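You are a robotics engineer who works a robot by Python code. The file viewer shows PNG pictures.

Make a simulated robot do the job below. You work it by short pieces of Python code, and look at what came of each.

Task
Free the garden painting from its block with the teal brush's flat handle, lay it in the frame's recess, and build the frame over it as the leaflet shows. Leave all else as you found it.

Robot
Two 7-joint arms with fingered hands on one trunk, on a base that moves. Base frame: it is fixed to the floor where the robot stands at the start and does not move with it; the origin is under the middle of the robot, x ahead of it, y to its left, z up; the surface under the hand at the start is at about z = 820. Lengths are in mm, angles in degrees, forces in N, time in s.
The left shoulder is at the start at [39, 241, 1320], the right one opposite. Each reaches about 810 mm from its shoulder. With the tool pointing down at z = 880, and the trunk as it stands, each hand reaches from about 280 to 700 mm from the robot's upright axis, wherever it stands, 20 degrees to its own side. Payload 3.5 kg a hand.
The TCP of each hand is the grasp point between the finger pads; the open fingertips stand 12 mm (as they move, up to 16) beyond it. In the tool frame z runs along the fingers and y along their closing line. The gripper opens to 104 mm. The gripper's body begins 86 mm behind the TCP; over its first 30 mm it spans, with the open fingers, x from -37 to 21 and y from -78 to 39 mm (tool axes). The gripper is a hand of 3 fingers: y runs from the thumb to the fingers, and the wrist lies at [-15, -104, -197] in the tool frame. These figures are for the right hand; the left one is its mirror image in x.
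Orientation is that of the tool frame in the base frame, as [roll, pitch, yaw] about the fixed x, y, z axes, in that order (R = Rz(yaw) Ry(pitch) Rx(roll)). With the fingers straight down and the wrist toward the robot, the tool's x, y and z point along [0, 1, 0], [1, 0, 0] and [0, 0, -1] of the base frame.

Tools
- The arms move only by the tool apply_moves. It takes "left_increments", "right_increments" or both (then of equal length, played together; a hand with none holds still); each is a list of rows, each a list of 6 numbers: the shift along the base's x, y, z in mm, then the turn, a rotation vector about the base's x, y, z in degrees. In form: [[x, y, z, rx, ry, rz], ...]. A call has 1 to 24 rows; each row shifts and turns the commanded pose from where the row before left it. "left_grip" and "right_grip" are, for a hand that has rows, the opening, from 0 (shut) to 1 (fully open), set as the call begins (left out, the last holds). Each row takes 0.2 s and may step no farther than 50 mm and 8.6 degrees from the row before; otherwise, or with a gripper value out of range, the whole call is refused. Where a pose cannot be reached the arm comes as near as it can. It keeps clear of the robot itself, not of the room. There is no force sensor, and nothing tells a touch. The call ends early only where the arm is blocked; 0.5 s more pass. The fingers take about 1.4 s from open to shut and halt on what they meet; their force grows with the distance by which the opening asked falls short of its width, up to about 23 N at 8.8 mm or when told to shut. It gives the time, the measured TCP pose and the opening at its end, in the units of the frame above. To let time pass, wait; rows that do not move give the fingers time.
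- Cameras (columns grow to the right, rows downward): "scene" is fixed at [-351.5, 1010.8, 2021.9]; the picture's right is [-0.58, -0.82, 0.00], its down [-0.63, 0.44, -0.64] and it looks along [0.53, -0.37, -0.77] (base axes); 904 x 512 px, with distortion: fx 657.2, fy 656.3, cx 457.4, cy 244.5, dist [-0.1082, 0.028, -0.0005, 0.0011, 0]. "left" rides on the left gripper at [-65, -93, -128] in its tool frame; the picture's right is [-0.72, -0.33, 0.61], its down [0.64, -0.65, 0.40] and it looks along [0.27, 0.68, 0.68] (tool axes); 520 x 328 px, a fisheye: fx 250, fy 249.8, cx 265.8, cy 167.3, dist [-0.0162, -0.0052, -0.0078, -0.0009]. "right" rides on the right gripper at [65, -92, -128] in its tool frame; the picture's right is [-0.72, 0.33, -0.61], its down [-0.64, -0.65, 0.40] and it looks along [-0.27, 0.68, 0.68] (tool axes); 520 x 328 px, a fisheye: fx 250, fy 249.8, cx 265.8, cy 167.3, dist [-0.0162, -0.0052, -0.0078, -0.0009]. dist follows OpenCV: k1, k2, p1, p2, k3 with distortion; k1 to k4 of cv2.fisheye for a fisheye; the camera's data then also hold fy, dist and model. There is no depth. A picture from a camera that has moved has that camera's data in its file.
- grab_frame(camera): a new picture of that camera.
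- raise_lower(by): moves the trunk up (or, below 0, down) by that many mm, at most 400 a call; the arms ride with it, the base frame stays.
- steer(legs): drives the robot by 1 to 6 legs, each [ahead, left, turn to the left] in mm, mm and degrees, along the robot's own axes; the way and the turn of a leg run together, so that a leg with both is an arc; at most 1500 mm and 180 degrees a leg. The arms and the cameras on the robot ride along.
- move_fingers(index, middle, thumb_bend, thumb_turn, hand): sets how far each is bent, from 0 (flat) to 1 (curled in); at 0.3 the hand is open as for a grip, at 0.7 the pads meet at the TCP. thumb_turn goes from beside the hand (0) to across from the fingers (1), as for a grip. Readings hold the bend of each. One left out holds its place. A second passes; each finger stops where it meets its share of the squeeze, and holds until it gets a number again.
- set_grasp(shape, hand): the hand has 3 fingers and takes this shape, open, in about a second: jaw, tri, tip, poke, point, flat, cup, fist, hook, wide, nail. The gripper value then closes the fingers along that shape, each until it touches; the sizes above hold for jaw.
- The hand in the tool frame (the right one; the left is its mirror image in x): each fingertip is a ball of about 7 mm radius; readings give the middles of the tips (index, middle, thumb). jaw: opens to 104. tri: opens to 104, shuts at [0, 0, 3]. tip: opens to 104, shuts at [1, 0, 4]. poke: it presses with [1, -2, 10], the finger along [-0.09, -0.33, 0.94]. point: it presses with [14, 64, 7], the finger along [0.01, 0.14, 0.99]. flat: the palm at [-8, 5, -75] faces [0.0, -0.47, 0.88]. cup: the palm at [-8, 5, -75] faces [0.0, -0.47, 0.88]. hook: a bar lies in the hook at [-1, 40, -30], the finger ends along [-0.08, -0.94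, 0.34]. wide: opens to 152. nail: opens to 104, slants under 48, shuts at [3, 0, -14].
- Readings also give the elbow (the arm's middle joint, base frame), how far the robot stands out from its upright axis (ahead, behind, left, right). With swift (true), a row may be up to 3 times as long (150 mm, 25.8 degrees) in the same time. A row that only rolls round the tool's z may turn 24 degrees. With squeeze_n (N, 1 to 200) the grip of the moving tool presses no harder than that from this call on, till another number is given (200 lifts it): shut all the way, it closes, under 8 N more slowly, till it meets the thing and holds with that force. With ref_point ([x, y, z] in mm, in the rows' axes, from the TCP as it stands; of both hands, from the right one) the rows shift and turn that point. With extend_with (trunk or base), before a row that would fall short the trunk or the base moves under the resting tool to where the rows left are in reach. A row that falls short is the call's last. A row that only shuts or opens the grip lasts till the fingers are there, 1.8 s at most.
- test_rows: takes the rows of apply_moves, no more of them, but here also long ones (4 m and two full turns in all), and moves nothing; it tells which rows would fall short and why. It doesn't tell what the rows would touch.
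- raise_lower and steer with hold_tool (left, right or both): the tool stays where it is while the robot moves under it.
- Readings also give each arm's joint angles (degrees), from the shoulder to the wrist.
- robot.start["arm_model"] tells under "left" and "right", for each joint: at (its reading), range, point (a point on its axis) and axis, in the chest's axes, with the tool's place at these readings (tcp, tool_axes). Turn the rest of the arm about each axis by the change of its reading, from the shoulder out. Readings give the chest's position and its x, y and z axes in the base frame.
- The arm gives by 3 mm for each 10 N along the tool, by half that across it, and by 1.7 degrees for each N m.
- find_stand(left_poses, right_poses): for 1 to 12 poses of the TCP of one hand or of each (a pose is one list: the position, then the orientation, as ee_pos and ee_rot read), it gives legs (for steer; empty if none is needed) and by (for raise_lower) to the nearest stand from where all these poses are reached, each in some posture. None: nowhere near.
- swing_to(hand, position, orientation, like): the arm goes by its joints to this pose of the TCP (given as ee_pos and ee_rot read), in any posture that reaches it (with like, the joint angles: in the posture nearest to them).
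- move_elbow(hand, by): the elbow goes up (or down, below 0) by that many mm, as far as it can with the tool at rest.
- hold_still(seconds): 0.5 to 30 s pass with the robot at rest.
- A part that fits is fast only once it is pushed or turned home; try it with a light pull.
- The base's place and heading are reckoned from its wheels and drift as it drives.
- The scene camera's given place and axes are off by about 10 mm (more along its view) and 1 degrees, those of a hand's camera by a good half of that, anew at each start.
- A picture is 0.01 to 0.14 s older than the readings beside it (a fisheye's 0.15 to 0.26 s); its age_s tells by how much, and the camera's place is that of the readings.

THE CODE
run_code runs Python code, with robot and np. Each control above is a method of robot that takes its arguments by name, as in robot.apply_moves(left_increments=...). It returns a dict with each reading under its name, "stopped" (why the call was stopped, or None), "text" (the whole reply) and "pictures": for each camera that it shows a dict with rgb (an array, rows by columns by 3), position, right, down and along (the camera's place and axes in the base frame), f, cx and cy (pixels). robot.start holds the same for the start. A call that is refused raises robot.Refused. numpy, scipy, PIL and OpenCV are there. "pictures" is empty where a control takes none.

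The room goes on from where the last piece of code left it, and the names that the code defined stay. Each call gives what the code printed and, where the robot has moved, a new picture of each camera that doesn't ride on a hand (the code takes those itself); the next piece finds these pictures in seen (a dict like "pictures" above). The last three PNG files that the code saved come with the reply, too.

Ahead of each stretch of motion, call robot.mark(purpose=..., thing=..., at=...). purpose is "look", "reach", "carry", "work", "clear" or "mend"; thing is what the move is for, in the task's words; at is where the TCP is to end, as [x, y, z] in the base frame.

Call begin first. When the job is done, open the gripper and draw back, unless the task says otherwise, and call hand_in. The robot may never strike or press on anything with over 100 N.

Request:
begin()

```text
The code runs in /workdir/runs/start0.
time: 0.0
left_ee_pos: [306.7, 390.9, 1069.2]
left_ee_rot: [-179.9, 0.0, 90.0]
left_grip_width: 103.8
left_shape: jaw
left_bend: [0.3, 0.3, 0.3, 0.97]
left_fingertips: [[-6.1, 58.2, 3.3], [11.0, 58.8, 4.4], [0.2, -58.8, 2.0]]
left_joint angles: [-32.6, 50.3, 42.0, 143.5, 55.3, -79.7, 21.6]
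left_elbow: [-48.4, 484.1, 1161.2]
right_ee_pos: [450.5, 45.0, 1157.6]
right_ee_rot: [-180.0, -0.1, 90.0]
right_grip_width: 103.5
right_shape: jaw
right_bend: [0.3, 0.3, 0.3, 0.97]
right_fingertips: [[6.0, 57.7, 2.4], [-10.7, 59.1, 4.1], [0.4, -58.6, 2.0]]
right_joint angles: [76.2, 2.3, -66.1, 101.9, 36.5, -111.8, 76.3]
right_elbow: [330.6, -227.1, 1243.3]
trunk travel left (down, up): [-415.0, 339.0]
robot x, y, heading: [-0.2, 4.7, 0.0]
stands out: [527.0, 240.0, 559.0, 304.0]
chest position: [19.7, -0.5, 1320.8]
chest axes: [[0.9985, 0.0, -0.0541], [0.0, 1.0, 0.0], [0.0541, 0.0, 0.9985]]
at 0 s; pictures: scene
```

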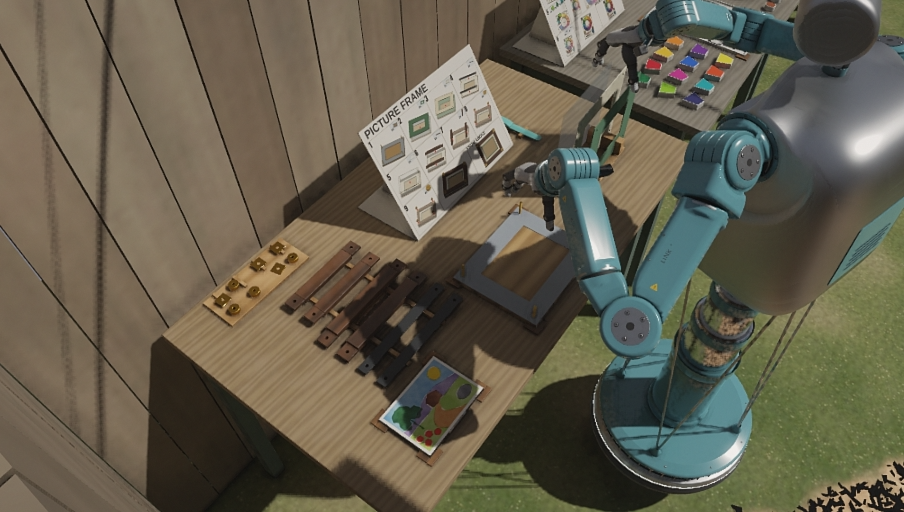

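```python
import numpy as np, cv2, os
from PIL import Image
print(robot.start.keys())
print(robot.start['arm_model'])
for c in ['scene','left','right']:
    r=robot.grab_frame(camera=c)
    p=r['pictures'][c]
    print(c,{k:v for k,v in p.items() if k!='rgb'})
    im=Image.fromarray(p['rgb']); im=im.resize((im.width*2,im.height*2),Image.LANCZOS); im.save(f'{c}0.png')
print(r['text'])
print(os.getcwd(), os.listdir('.'))
```

```text
dict_keys(['stopped', 'text', 'time', 'left_ee_pos', 'left_ee_rot', 'left_grip_width', 'left_shape', 'left_bend', 'left_fingertips', 'left_joint angles', 'left_elbow', 'right_ee_pos', 'right_ee_rot', 'right_grip_width', 'right_shape', 'right_bend', 'right_fingertips', 'right_joint angles', 'right_elbow', 'trunk travel left (down, up)', 'robot x, y, heading', 'stands out', 'chest position', 'chest axes', 'pictures', 'arm_model'])
{'left': {'at': [-32.57, 50.26, 41.98, 143.45, 55.27, -79.7, 21.65], 'range': [[-66.0, 170.0], [-23.0, 147.0], [-147.0, 147.0], [2.0, 144.0], [-164.0, 164.0], [-115.0, 115.0], [-172.0, 172.0]], 'point': [[20.0, 173.5, 0.0], [20.0, 240.5, 0.0], [-11.1, 310.1, -48.7], [-57.9, 484.7, -161.5], [29.7, 475.4, -129.7], [183.8, 406.6, -44.0], [219.3, 406.6, -86.0]], 'axis': [[0.0, -1.0, 0.0], [0.8427, 0.0, -0.5383], [0.3442, -0.7689, 0.5388], [0.2559, -0.4753, -0.8418], [-0.8144, 0.3631, -0.4526], [-0.2822, -0.9294, -0.2379], [-0.6444, 0.0, 0.7647]], 'slides': [False, False, False, False, False, False, False], 'tcp': [298.9, 391.6, -235.3], 'tool_axes': [[0.0001, 1.0, 0.0001], [0.9985, -0.0001, 0.0545], [0.0545, 0.0001, -0.9985]]}, 'right': {'at': [76.23, 2.34, -66.14, 101.93, 36.51, -111.78, 76.33], 'range': [[-66.0, 170.0], [-23.0, 147.0], [-147.0, 147.0], [2.0, 144.0], [-164.0, 164.0], [-115.0, 115.0], [-172.0, 172.0]], 'point':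 [[20.0, -173.5, 0.0], [20.0, -240.5, 0.0], [107.8, -244.2, -21.5], [316.5, -226.6, -60.7], [338.2, -141.9, -27.3], [324.8, 28.9, 53.2], [360.3, 28.9, 11.1]], 'axis': [[0.0, -1.0, 0.0], [-0.2381, 0.0, -0.9712], [0.9704, -0.0408, -0.2379], [0.2017, -0.4042, 0.8921], [-0.0708, 0.9025, 0.4249], [0.7433, -0.2363, 0.6258], [0.644, -0.0004, -0.765]], 'slides': [False, False, False, False, False, False, False], 'tcp': [439.8, 44.0, -138.2], 'tool_axes': [[0.0002, 1.0, -0.0003], [0.9985, -0.0002, 0.0539], [0.0539, -0.0003, -0.9985]]}}
scene {'position': array([-351.5, 1010.8, 2021.9]), 'right': array([-0.5763, -0.8173,  0.    ]), 'down': array([-0.6255,  0.4411, -0.6436]), 'along': array([ 0.526 , -0.3709, -0.7654]), 'f': 657.2, 'cx': 457.4, 'cy': 244.5, 'fy': 656.3, 'dist': array([-0.1082,  0.028 , -0.0005,  0.0011,  0.    ]), 'model': 'radial', 'age_s': 0.029}
left {'position': array([ 211.3,  325.7, 1199.5]), 'right': array([-0.3254, -0.7189, -0.6142]), 'down': array([-0.6516,  0.6412, -0.4053]), 'along': array([ 0.6852,  0.2684, -0.6771]), 'f': 250.0, 'cx': 265.8, 'cy': 167.3, 'fy': 249.8, 'dist': array([-0.0162, -0.0052, -0.0078, -0.0009]), 'model': 'fisheye', 'age_s': 0.179}
right {'position': array([ 357.6,  107.5, 1286.9]), 'right': array([ 0.3266, -0.7193,  0.613 ]), 'down': array([-0.6527, -0.6408, -0.4043]), 'along': array([ 0.6837, -0.268 , -0.6788]), 'f': 250.0, 'cx': 265.8, 'cy': 167.3, 'fy': 249.8, 'dist': array([-0.0162, -0.0052, -0.0078, -0.0009]), 'model': 'fisheye', 'age_s': 0.193}
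taken
/workdir/runs/start0 ['now.json', '.link', 'left0.png', '.new', '.mark', '.shown', 'right0.png', 'scene0.png', 'printed.txt', 'pics']
at 0 s; pictures: scene0.png, left0.png, right0.png
```

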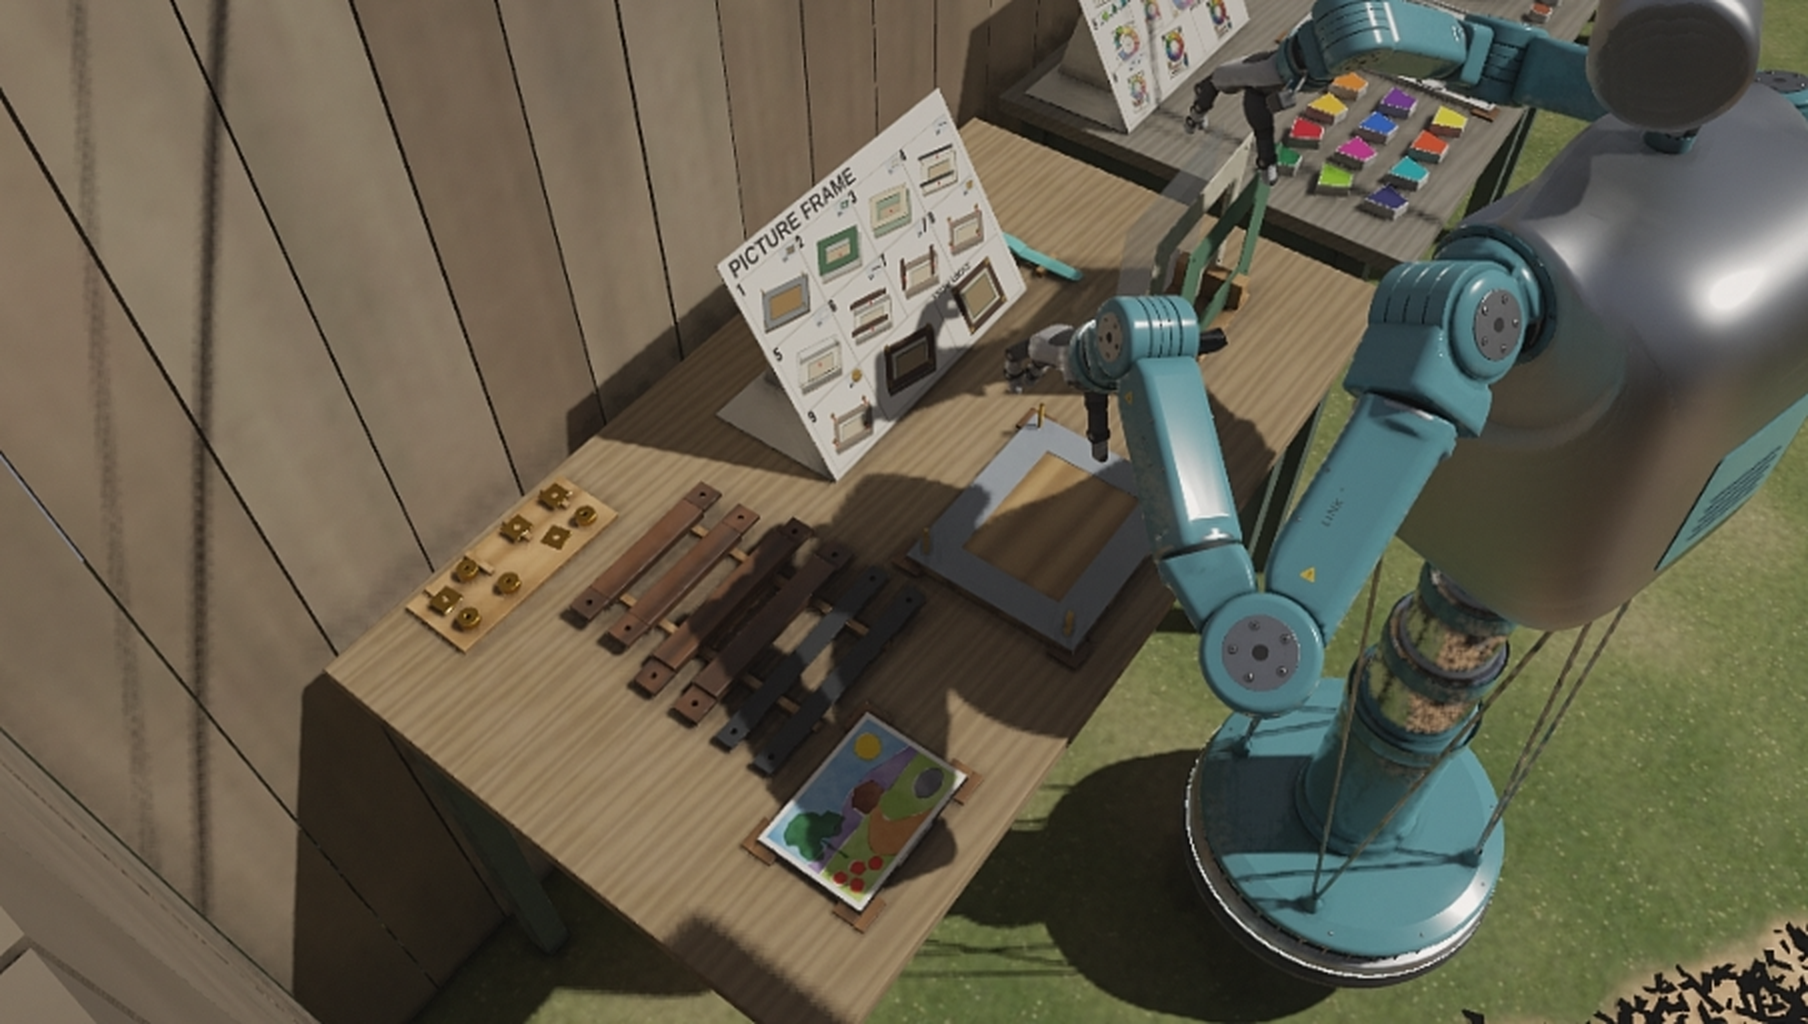

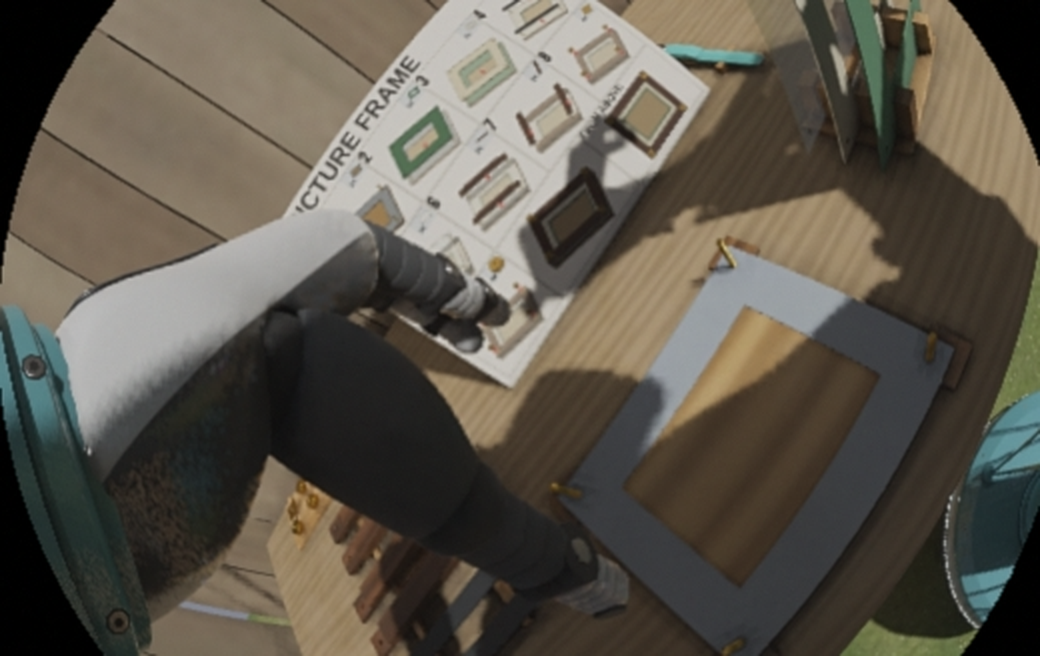

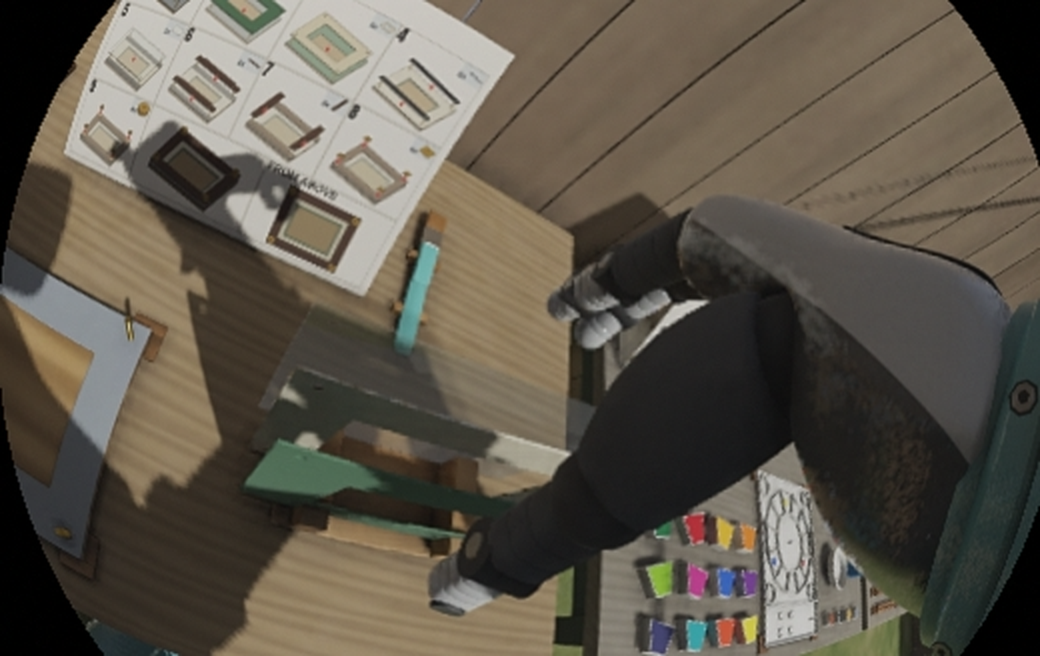

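```python
from scipy.spatial.transform import Rotation as Rot
from scipy.optimize import least_squares
def cam_R(p): return np.array([p['right'],p['down'],p['along']],float)  # rows
def proj(p,P):
    P=np.atleast_2d(np.array(P,float)); X=(P-p['position'])@cam_R(p).T
    d=p['dist']
    if p['model']=='fisheye':
        r=np.hypot(X[:,0],X[:,1]); th=np.arctan2(r,X[:,2])
        thd=th*(1+d[0]*th**2+d[1]*th**4+d[2]*th**6+d[3]*th**8)
        s=thd/np.maximum(r,1e-9); x=X[:,0]*s; y=X[:,1]*s
    else:
        a=X[:,0]/X[:,2]; b=X[:,1]/X[:,2]; r2=a*a+b*b
        k=1+d[0]*r2+d[1]*r2**2+d[4]*r2**3
        x=a*k+2*d[2]*a*b+d[3]*(r2+2*a*a); y=b*k+d[2]*(r2+2*b*b)+2*d[3]*a*b
    return np.stack([x*p['f']+p['cx'],y*p['fy']+p['cy']],1)
def ray(p,uv):
    uv=np.atleast_2d(np.array(uv,float)); x=(uv[:,0]-p['cx'])/p['f']; y=(uv[:,1]-p['cy'])/p['fy']; d=p['dist']
    if p['model']=='fisheye':
        thd=np.hypot(x,y); th=thd.copy()
        for i in range(20):
            f=th*(1+d[0]*th**2+d[1]*th**4+d[2]*th**6+d[3]*th**8)-thd
            th-=f/(1+3*d[0]*th**2+5*d[1]*th**4+7*d[2]*th**6+9*d[3]*th**8)
        s=np.sin(th)/np.maximum(thd,1e-9); D=np.stack([x*s,y*s,np.cos(th)],1)
    else:
        K=np.array([[p['f'],0,p['cx']],[0,p['fy'],p['cy']],[0,0,1]])
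        q=cv2.undistortPointsIter(uv.reshape(-1,1,2),K,np.array(d),None,None,(3,50,1e-10)).reshape(-1,2)
        D=np.c_[q,np.ones(len(q))]; D/=np.linalg.norm(D,axis=1)[:,None]
    return D@cam_R(p)
def onz(p,uv,z):
    D=ray(p,uv); t=(z-p['position'][2])/D[:,2]; return p['position']+D*t[:,None]
def tri(obs):
    A=np.zeros((3,3)); b=np.zeros(3)
    for p,uv in obs:
        d=ray(p,uv)[0]; M=np.eye(3)-np.outer(d,d); A+=M; b+=M@p['position']
    X=np.linalg.solve(A,b)
    return X,[np.round(proj(p,X)[0]-uv,1) for p,uv in obs]
def grab(c):
    return robot.grab_frame(camera=c)['pictures'][c]
def crop(p,x0,y0,x1,y1,s=6,name='crop.png',grid=True,gam=1.0,step=None,pts=None):
    rgb=p['rgb'] if isinstance(p,dict) else p
    W=int((x1-x0)*s);H=int((y1-y0)*s)
    xs=x0+np.arange(W)/s; ys=y0+np.arange(H)/s
    mx,my=np.meshgrid(xs.astype('f4'),ys.astype('f4'))
    im=cv2.remap(rgb,mx,my,cv2.INTER_CUBIC)
    if gam!=1: im=(255*(im/255.)**gam).astype('u1')
    im=np.ascontiguousarray(im)
    if grid:
        st=step or (10 if s>=5 else 20)
        for x in range(int(np.ceil(x0/st)*st),int(x1),st):
            cv2.line(im,(int((x-x0)*s),0),(int((x-x0)*s),8),(255,255,0),1); cv2.putText(im,str(x),(int((x-x0)*s)-10,20),0,0.38,(255,255,0),1)
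        for y in range(int(np.ceil(y0/st)*st),int(y1),st):
            cv2.line(im,(0,int((y-y0)*s)),(8,int((y-y0)*s)),(255,255,0),1); cv2.putText(im,str(y),(10,int((y-y0)*s)+4),0,0.38,(255,255,0),1)
    if pts is not None:
        for q in np.atleast_2d(pts): cv2.drawMarker(im,(int(round((q[0]-x0)*s)),int(round((q[1]-y0)*s))),(255,0,0),cv2.MARKER_CROSS,9,1)
    Image.fromarray(im).save(name); return im
def rect(p,O,U,V,u0,u1,v0,v1,s=2,name=None,gam=1.0,step=20,grid=True):
    # picture: columns along U, rows along V
    us=np.arange(u0,u1,1/s); vs=np.arange(v0,v1,1/s)
    uu,vv=np.meshgrid(us,vs)
    P=np.array(O,float)+uu.reshape(-1,1)*np.array(U,float)+vv.reshape(-1,1)*np.array(V,float)
    q=proj(p,P).astype('f4')
    im=cv2.remap(p['rgb'],q[:,0].reshape(uu.shape),q[:,1].reshape(uu.shape),cv2.INTER_CUBIC)
    if gam!=1: im=(255*(im/255.)**gam).astype('u1')
    im=np.ascontiguousarray(im)
    if name: Image.fromarray(im).save(name)
    return im
def top(p,z,x0,x1,y0,y1,s=2,name='top.png',gam=1.0,step=20,pts=None,lines=False):
    # top view: up = +x, left = +y
    im=rect(p,[x1,y1,z],[0,-1,0],[-1,0,0],0,y1-y0,0,x1-x0,s,None,gam)
    ov=im.copy()
    for y in range(int(np.ceil(y0/step)*step),int(y1)+1,step):
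        c=int(round((y1-y)*s)); cv2.line(im,(c,0),(c,8),(255,255,0),1); cv2.putText(im,str(y),(c-12,20),0,0.38,(255,255,0),1)
        if lines: im[:,min(c,im.shape[1]-1)]=im[:,min(c,im.shape[1]-1)]*0.7+np.array([76,76,0])
    for x in range(int(np.ceil(x0/step)*step),int(x1)+1,step):
        r=int(round((x1-x)*s)); cv2.line(im,(0,r),(8,r),(255,255,0),1); cv2.putText(im,str(x),(10,r+4),0,0.38,(255,255,0),1)
        if lines: im[min(r,im.shape[0]-1)]=im[min(r,im.shape[0]-1)]*0.7+np.array([76,76,0])
    if pts is not None:
        for q in np.atleast_2d(pts): cv2.drawMarker(im,(int(round((y1-q[1])*s)),int(round((x1-q[0])*s))),(255,0,0),cv2.MARKER_CROSS,11,1)
    if name: Image.fromarray(im).save(name)
    return im
S0=grab('scene');L0=grab('left');R0=grab('right')
crop(S0,350,35,530,245,s=6,name='a.png')
crop(S0,490,60,660,200,s=8,name='b.png')
crop(S0,190,225,480,470,s=5,name='c.png',gam=0.7)
```

```text
at 0 s; pictures: a.png, b.png, c.png
```

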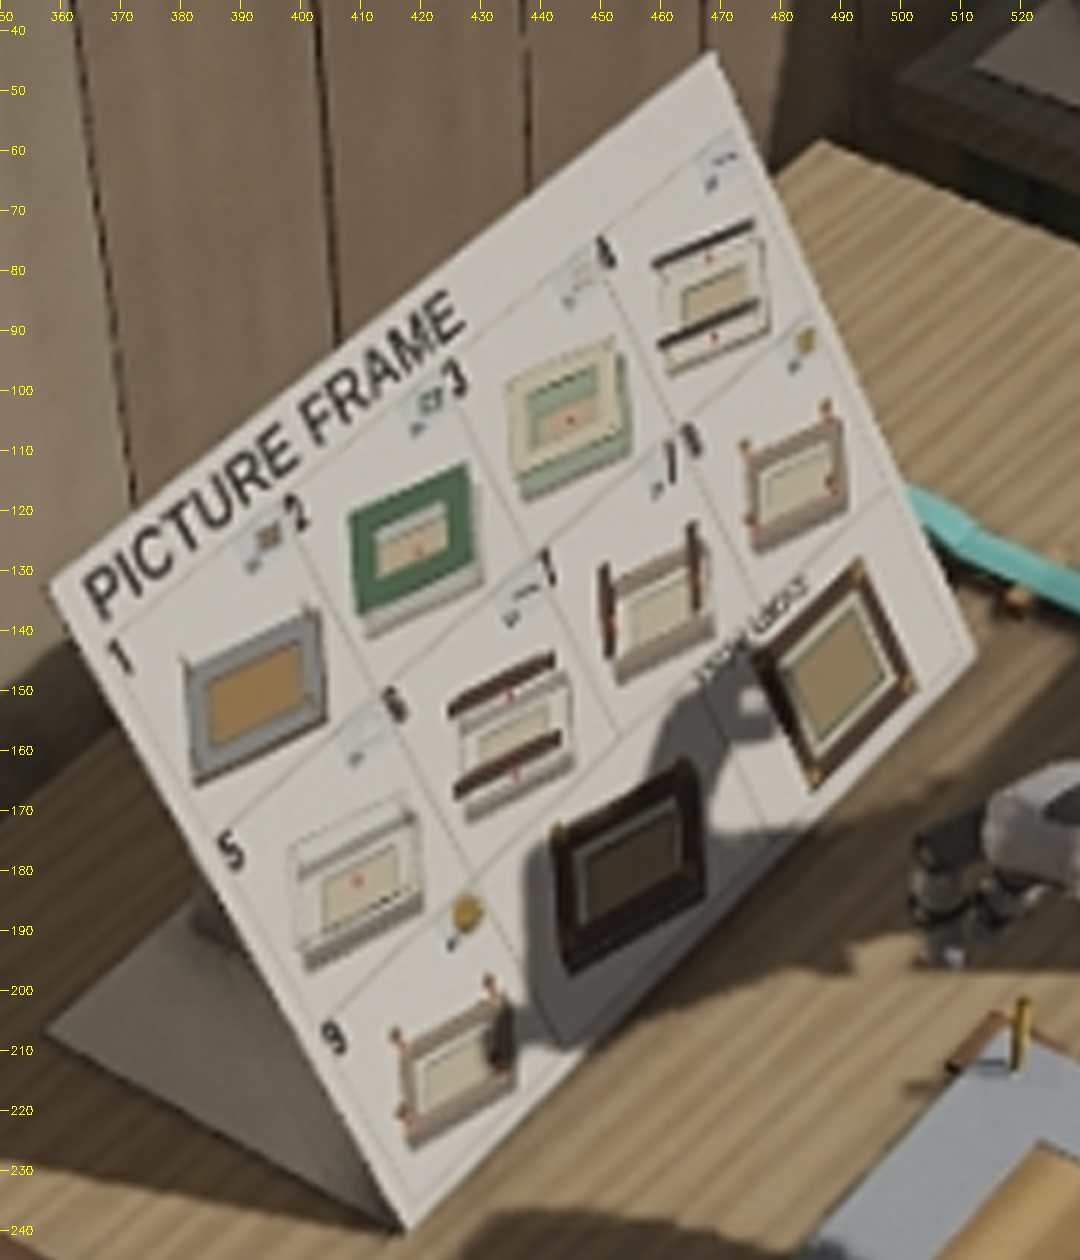

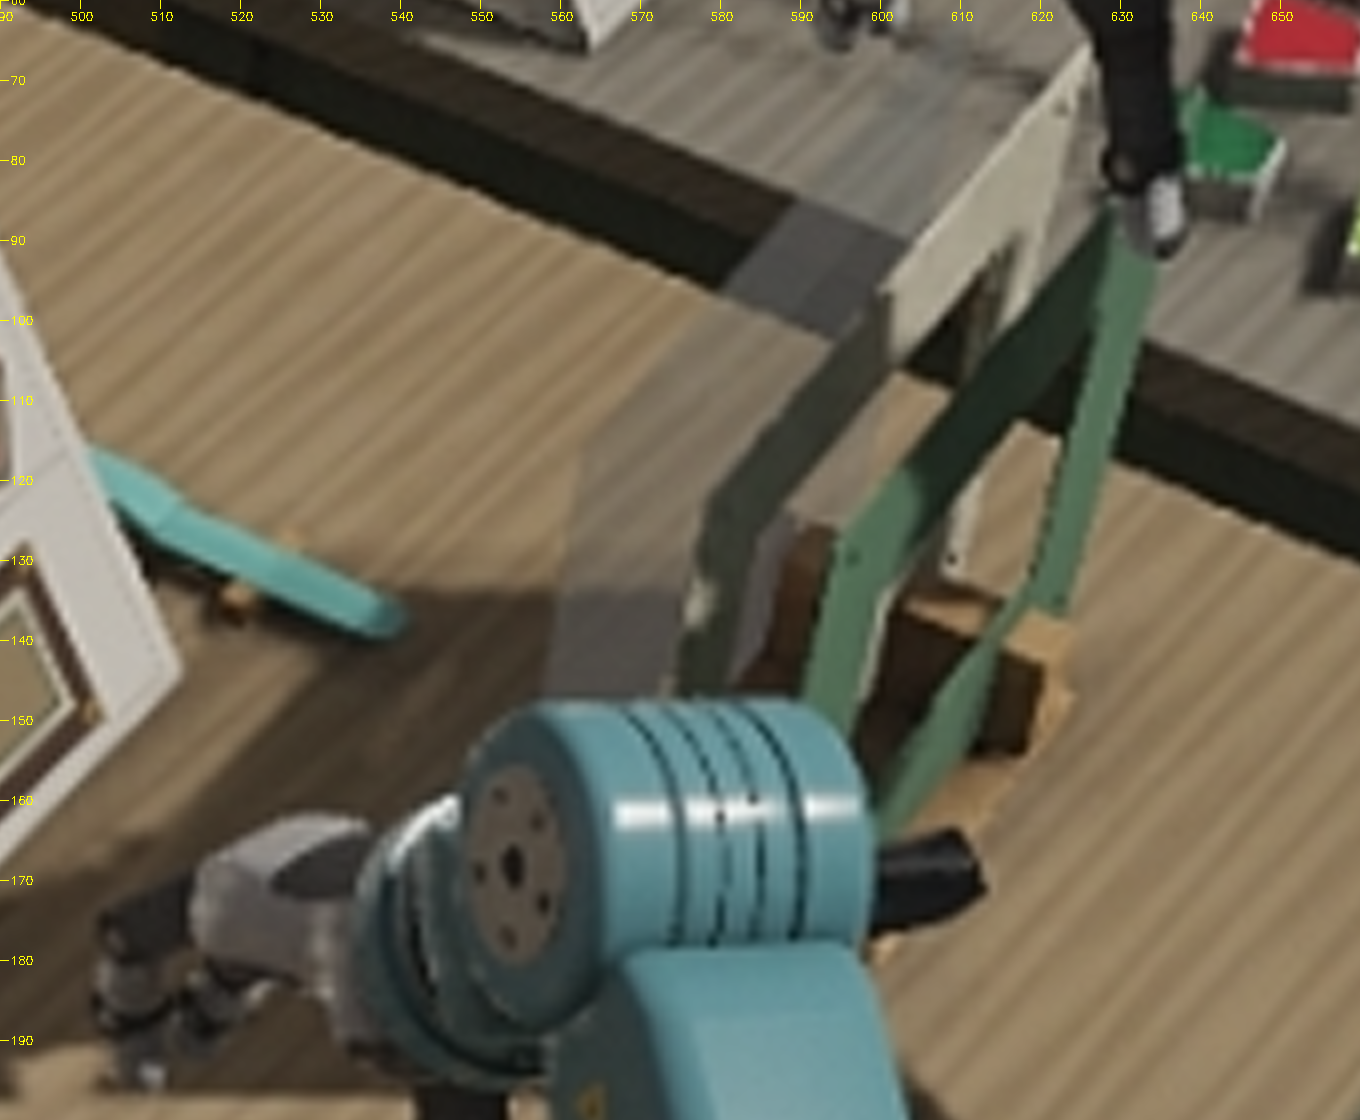

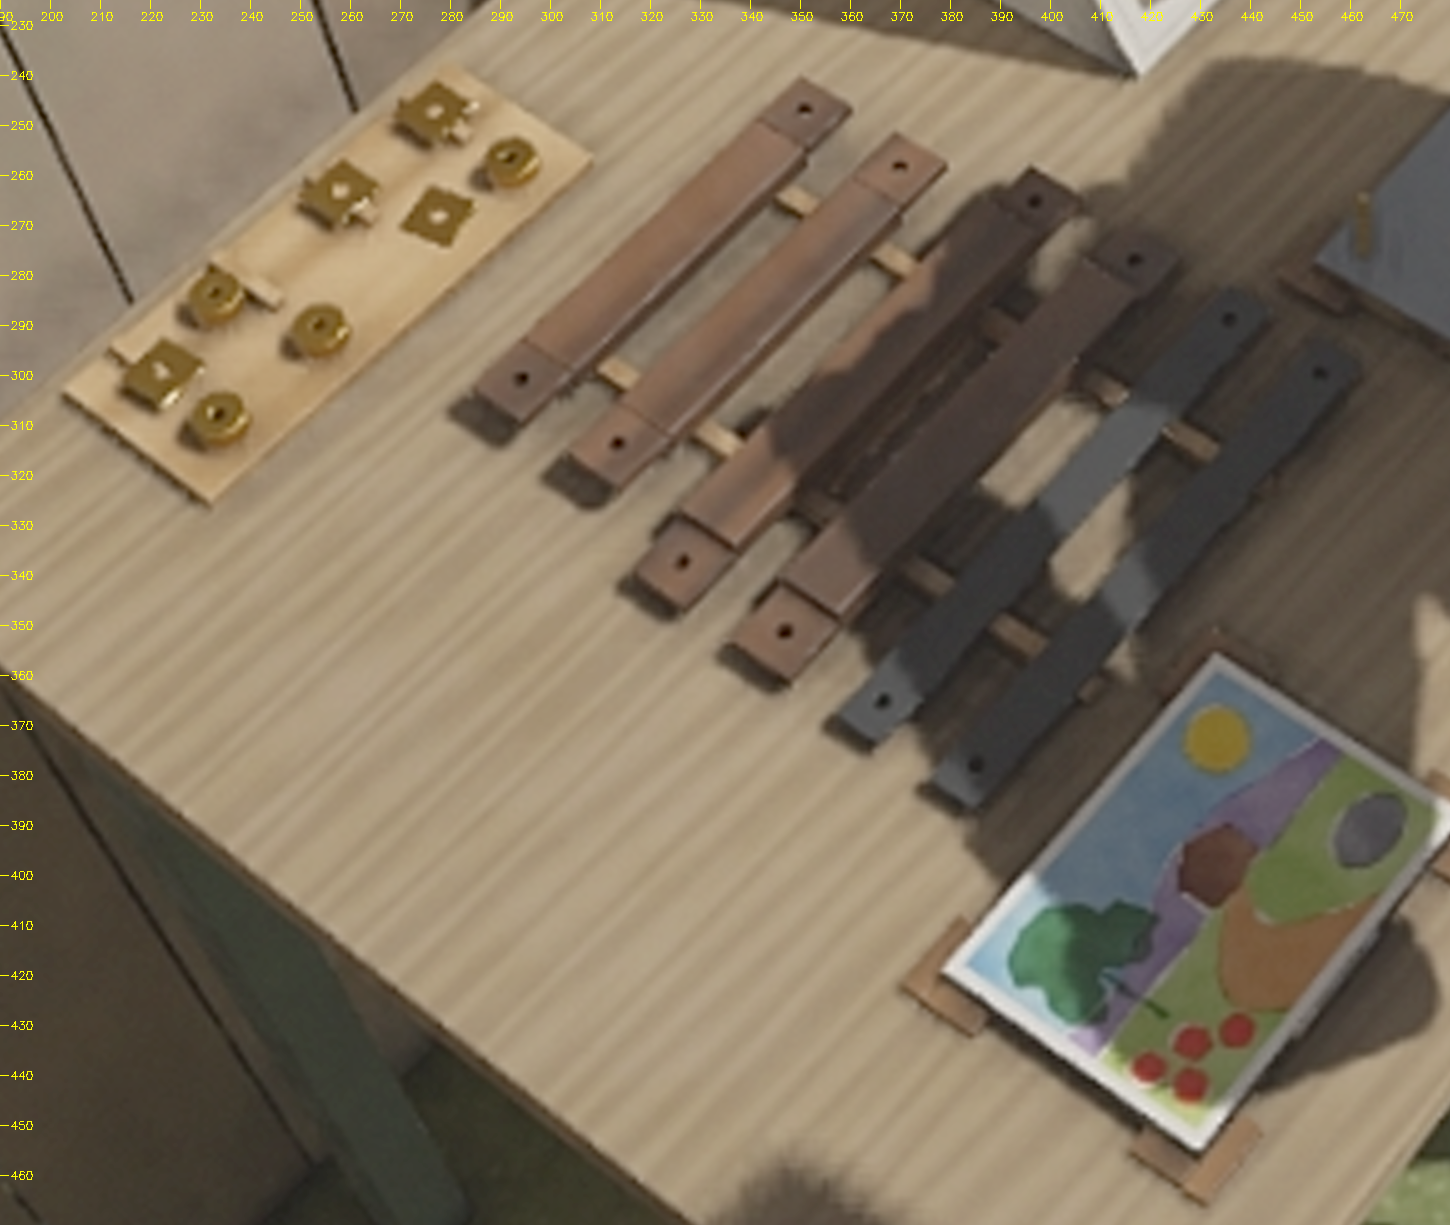

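```python
top(S0,820,150,900,-350,1100,s=1.2,name='a.png',step=50,gam=0.8)
crop(S0,365,340,505,475,s=9,name='b.png',gam=0.6)
top(L0,830,180,620,0,600,s=2,name='c.png',gam=0.7)
```

```text
at 0 s; pictures: a.png, b.png, c.png
```

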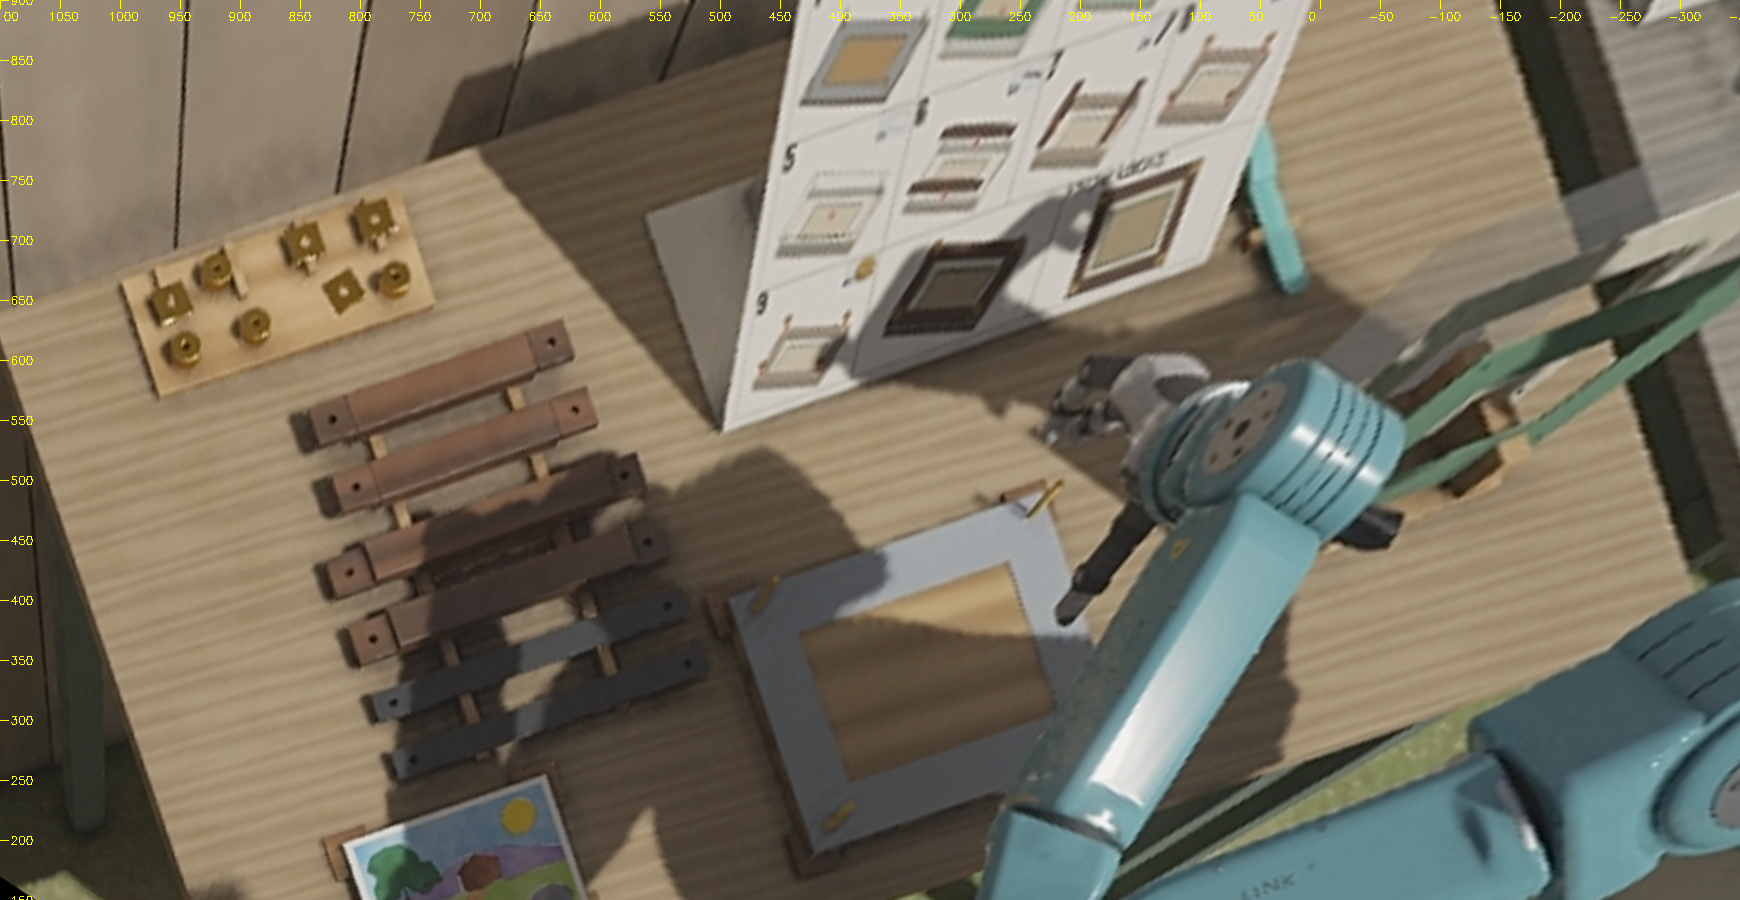

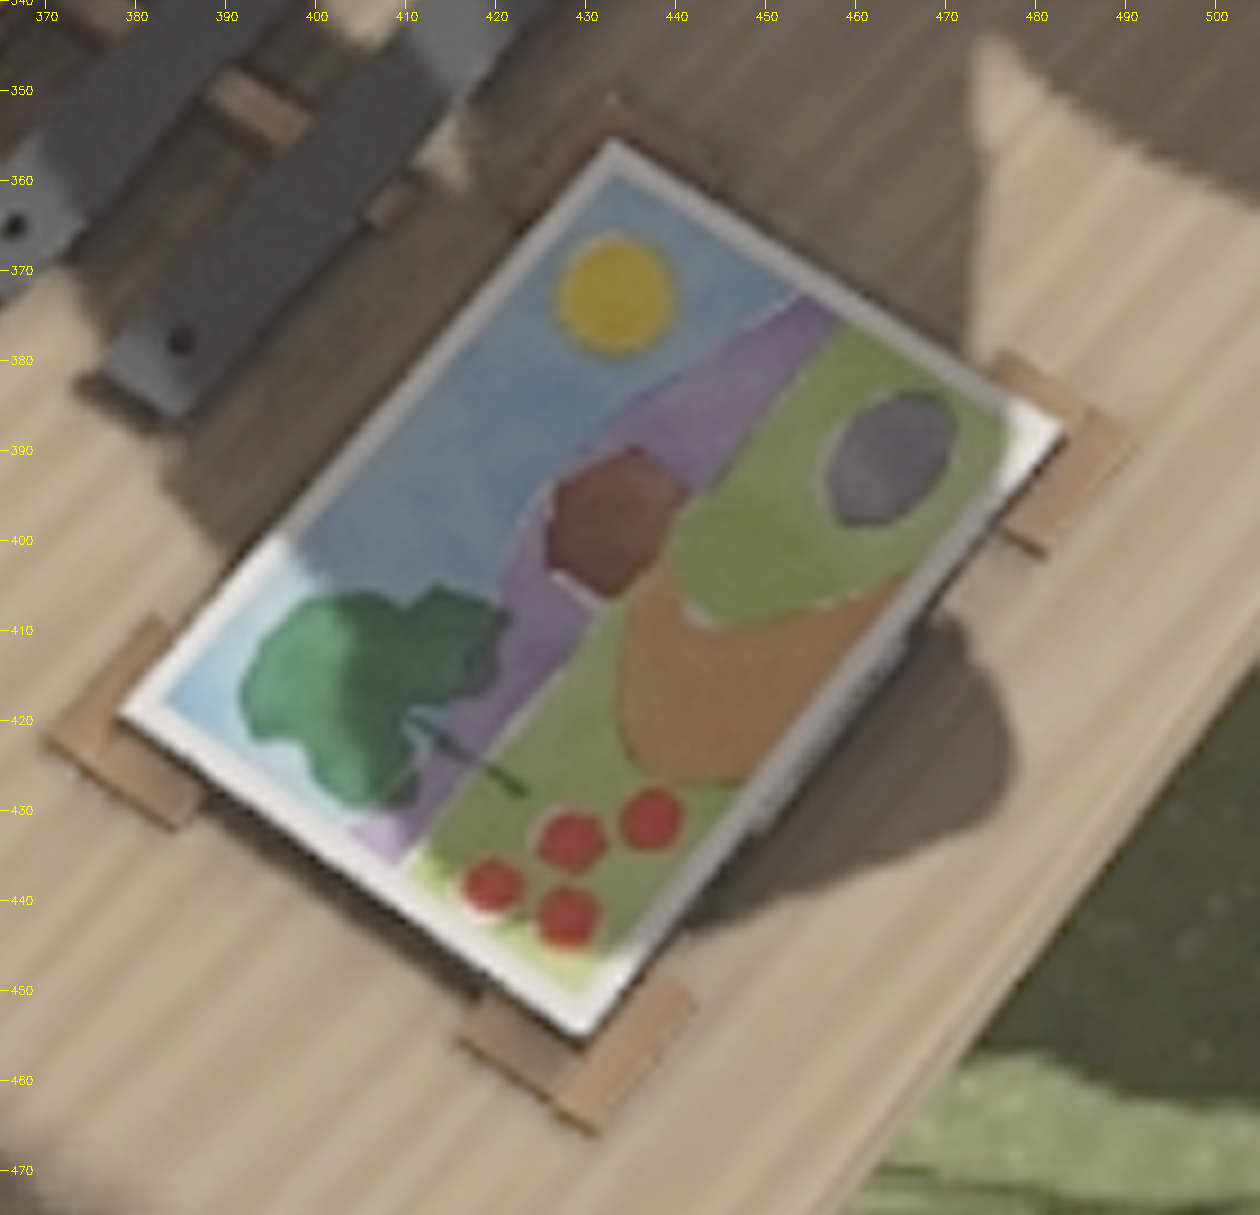

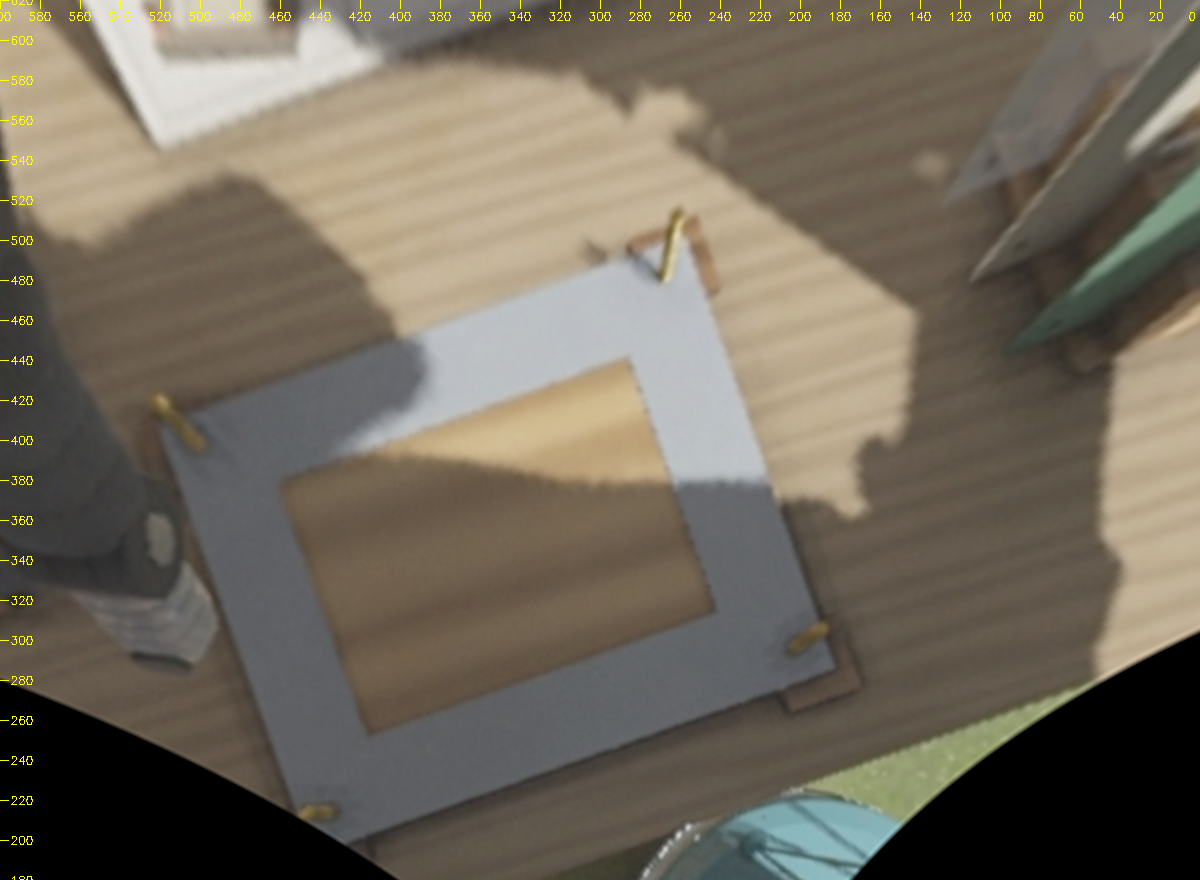

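```python
crop(R0,110,95,310,295,s=6,name='a.png',gam=0.7)
crop(L0,320,0,480,100,s=9,name='b.png',gam=0.7)
crop(R0,25,0,265,155,s=6,name='c.png',gam=0.8)
```

```text
at 0 s; pictures: a.png, b.png, c.png
```

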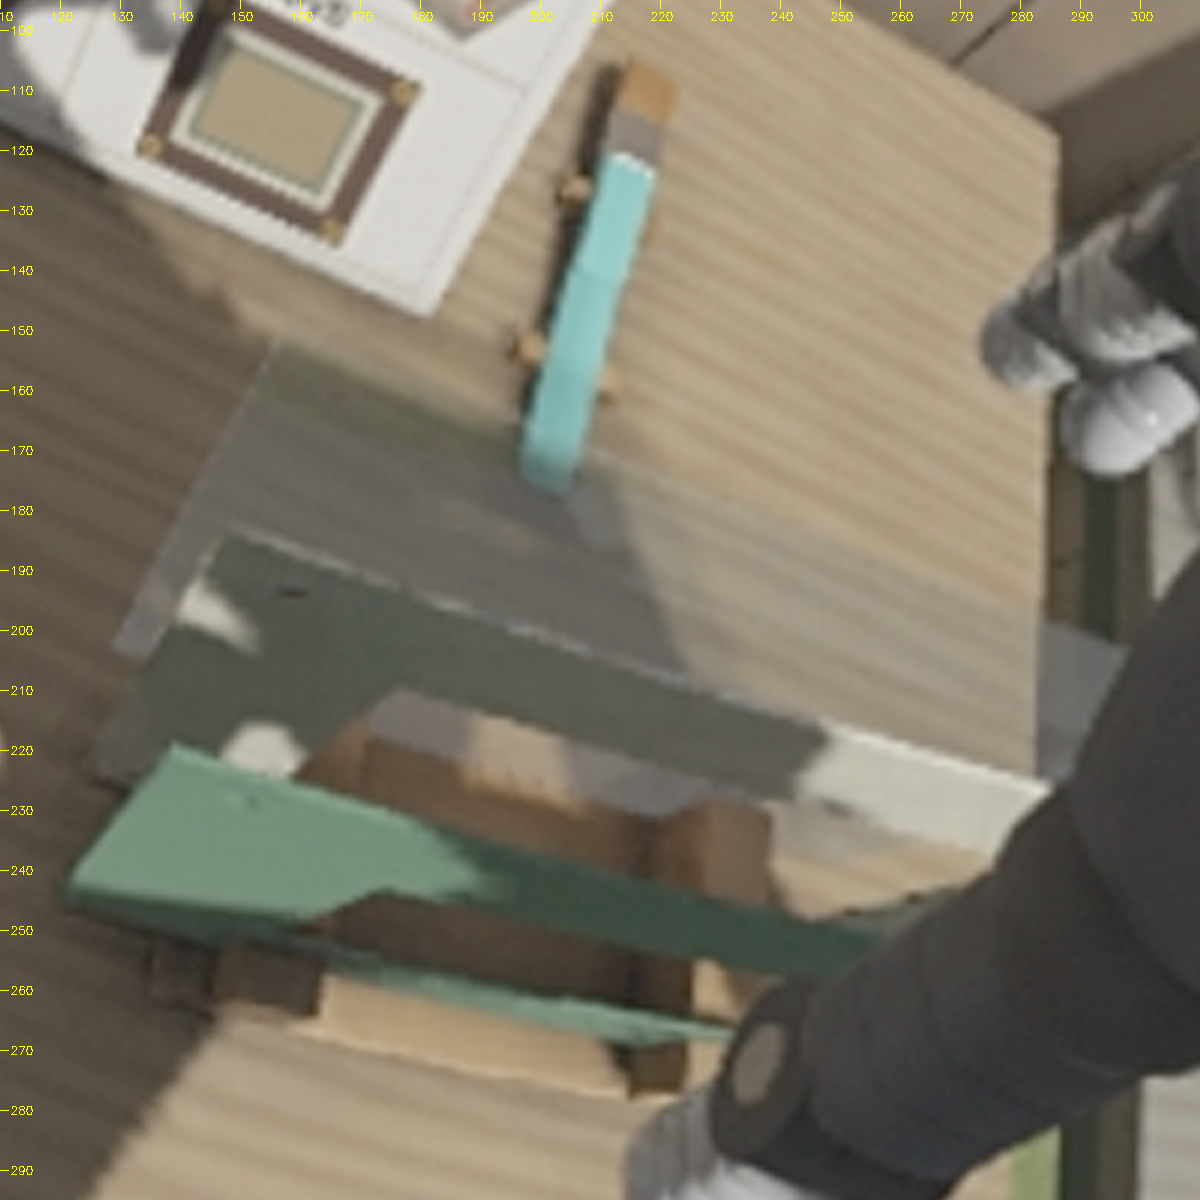

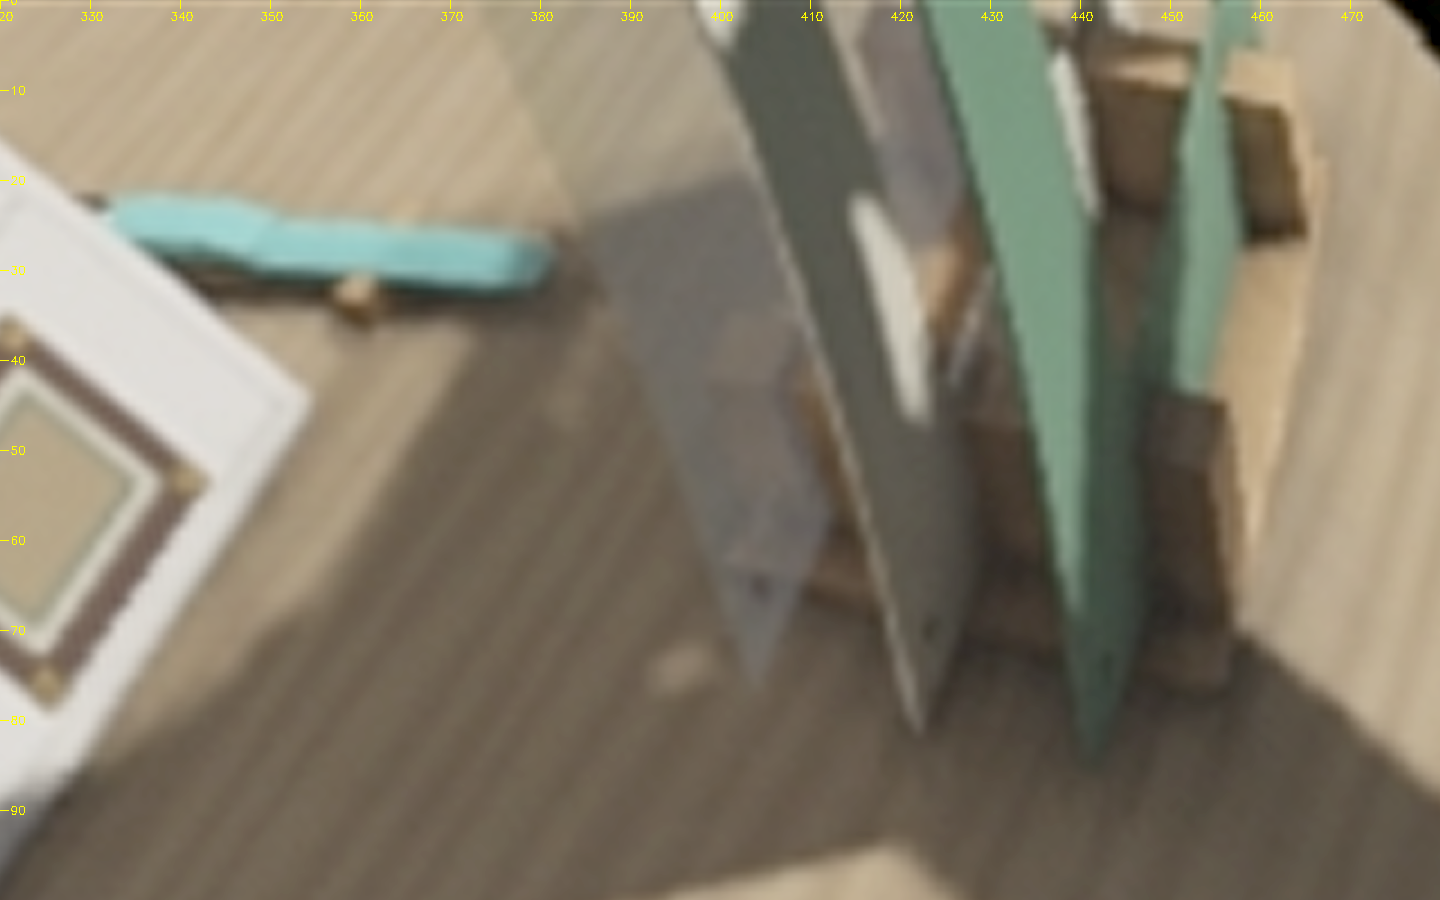

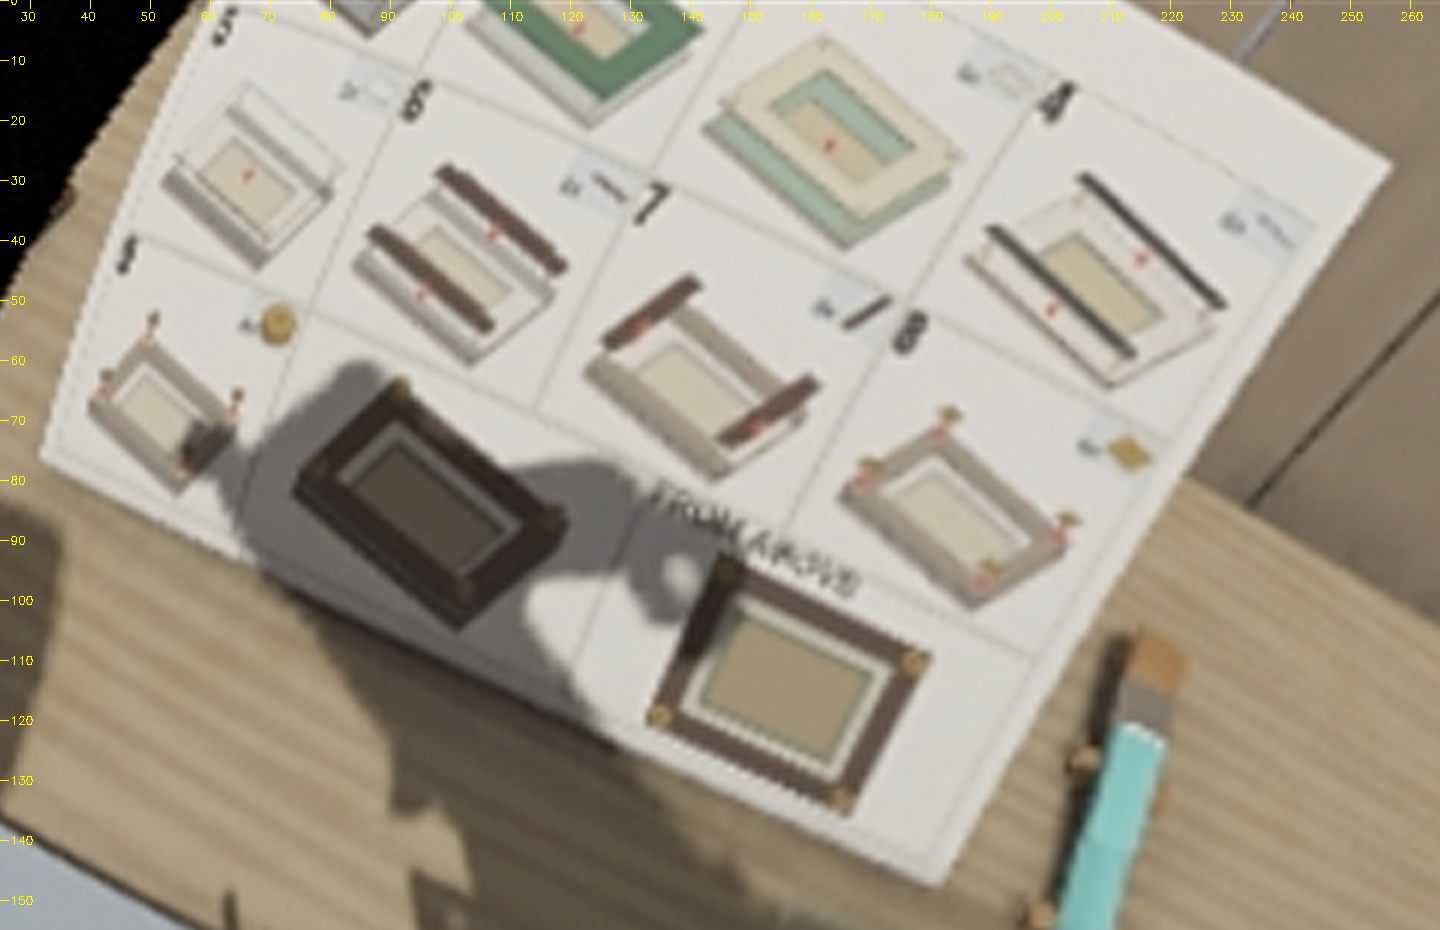

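```python
import time
r=robot.grab_frame(camera='left'); print(r.keys())
print({k:v for k,v in r['pictures']['left'].items() if k!='rgb'})
print(robot.start['pictures'].keys())
print([m for m in dir(robot) if not m.startswith('_')])
print(tri([(L0,(256,193.5)),(R0,(31.5,76))]))
print(tri([(L0,(354.7,44.5)),(R0,(181.3,147.7))]))
print(tri([(S0,(468.7,43.5)),(R0,(257,27.5))]))
print(tri([(S0,(418,240.3)),(L0,(256,193.5))]))
crop(L0,270,105,490,328,s=5,name='a.png',gam=0.7)
crop(R0,0,120,100,300,s=7,name='b.png',gam=0.7)
crop(S0,440,190,600,345,s=8,name='c.png',gam=0.6)
```

```text
dict_keys(['stopped', 'text', 'taken', 'pictures'])
{'position': array([ 211.3,  325.7, 1199.5]), 'right': array([-0.3254, -0.7189, -0.6142]), 'down': array([-0.6516,  0.6412, -0.4053]), 'along': array([ 0.6852,  0.2684, -0.6771]), 'f': 250.0, 'cx': 265.8, 'cy': 167.3, 'fy': 249.8, 'dist': array([-0.0162, -0.0052, -0.0078, -0.0009]), 'model': 'fisheye', 'age_s': 0.179}
dict_keys(['scene', 'right', 'left'])
['Refused', 'start']
(array([538.72459963, 515.23718029, 838.24630901]), [array([-0.2, -0.1]), array([-0. ,  0.2])])
(array([676.53968684, 127.70606422, 845.75922678]), [array([0.3, 0. ]), array([ 0. , -0.4])])
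(array([ 789.62185891,  172.57076937, 1109.49185617]), [array([-0.1,  0.6]), array([ 0.8, -0.2])])
(array([523.9335076 , 508.72444377, 848.07311125]), [array([-0.6, -1.6]), array([1.1, 1.6])])
at 0 s; pictures: a.png, b.png, c.png
```

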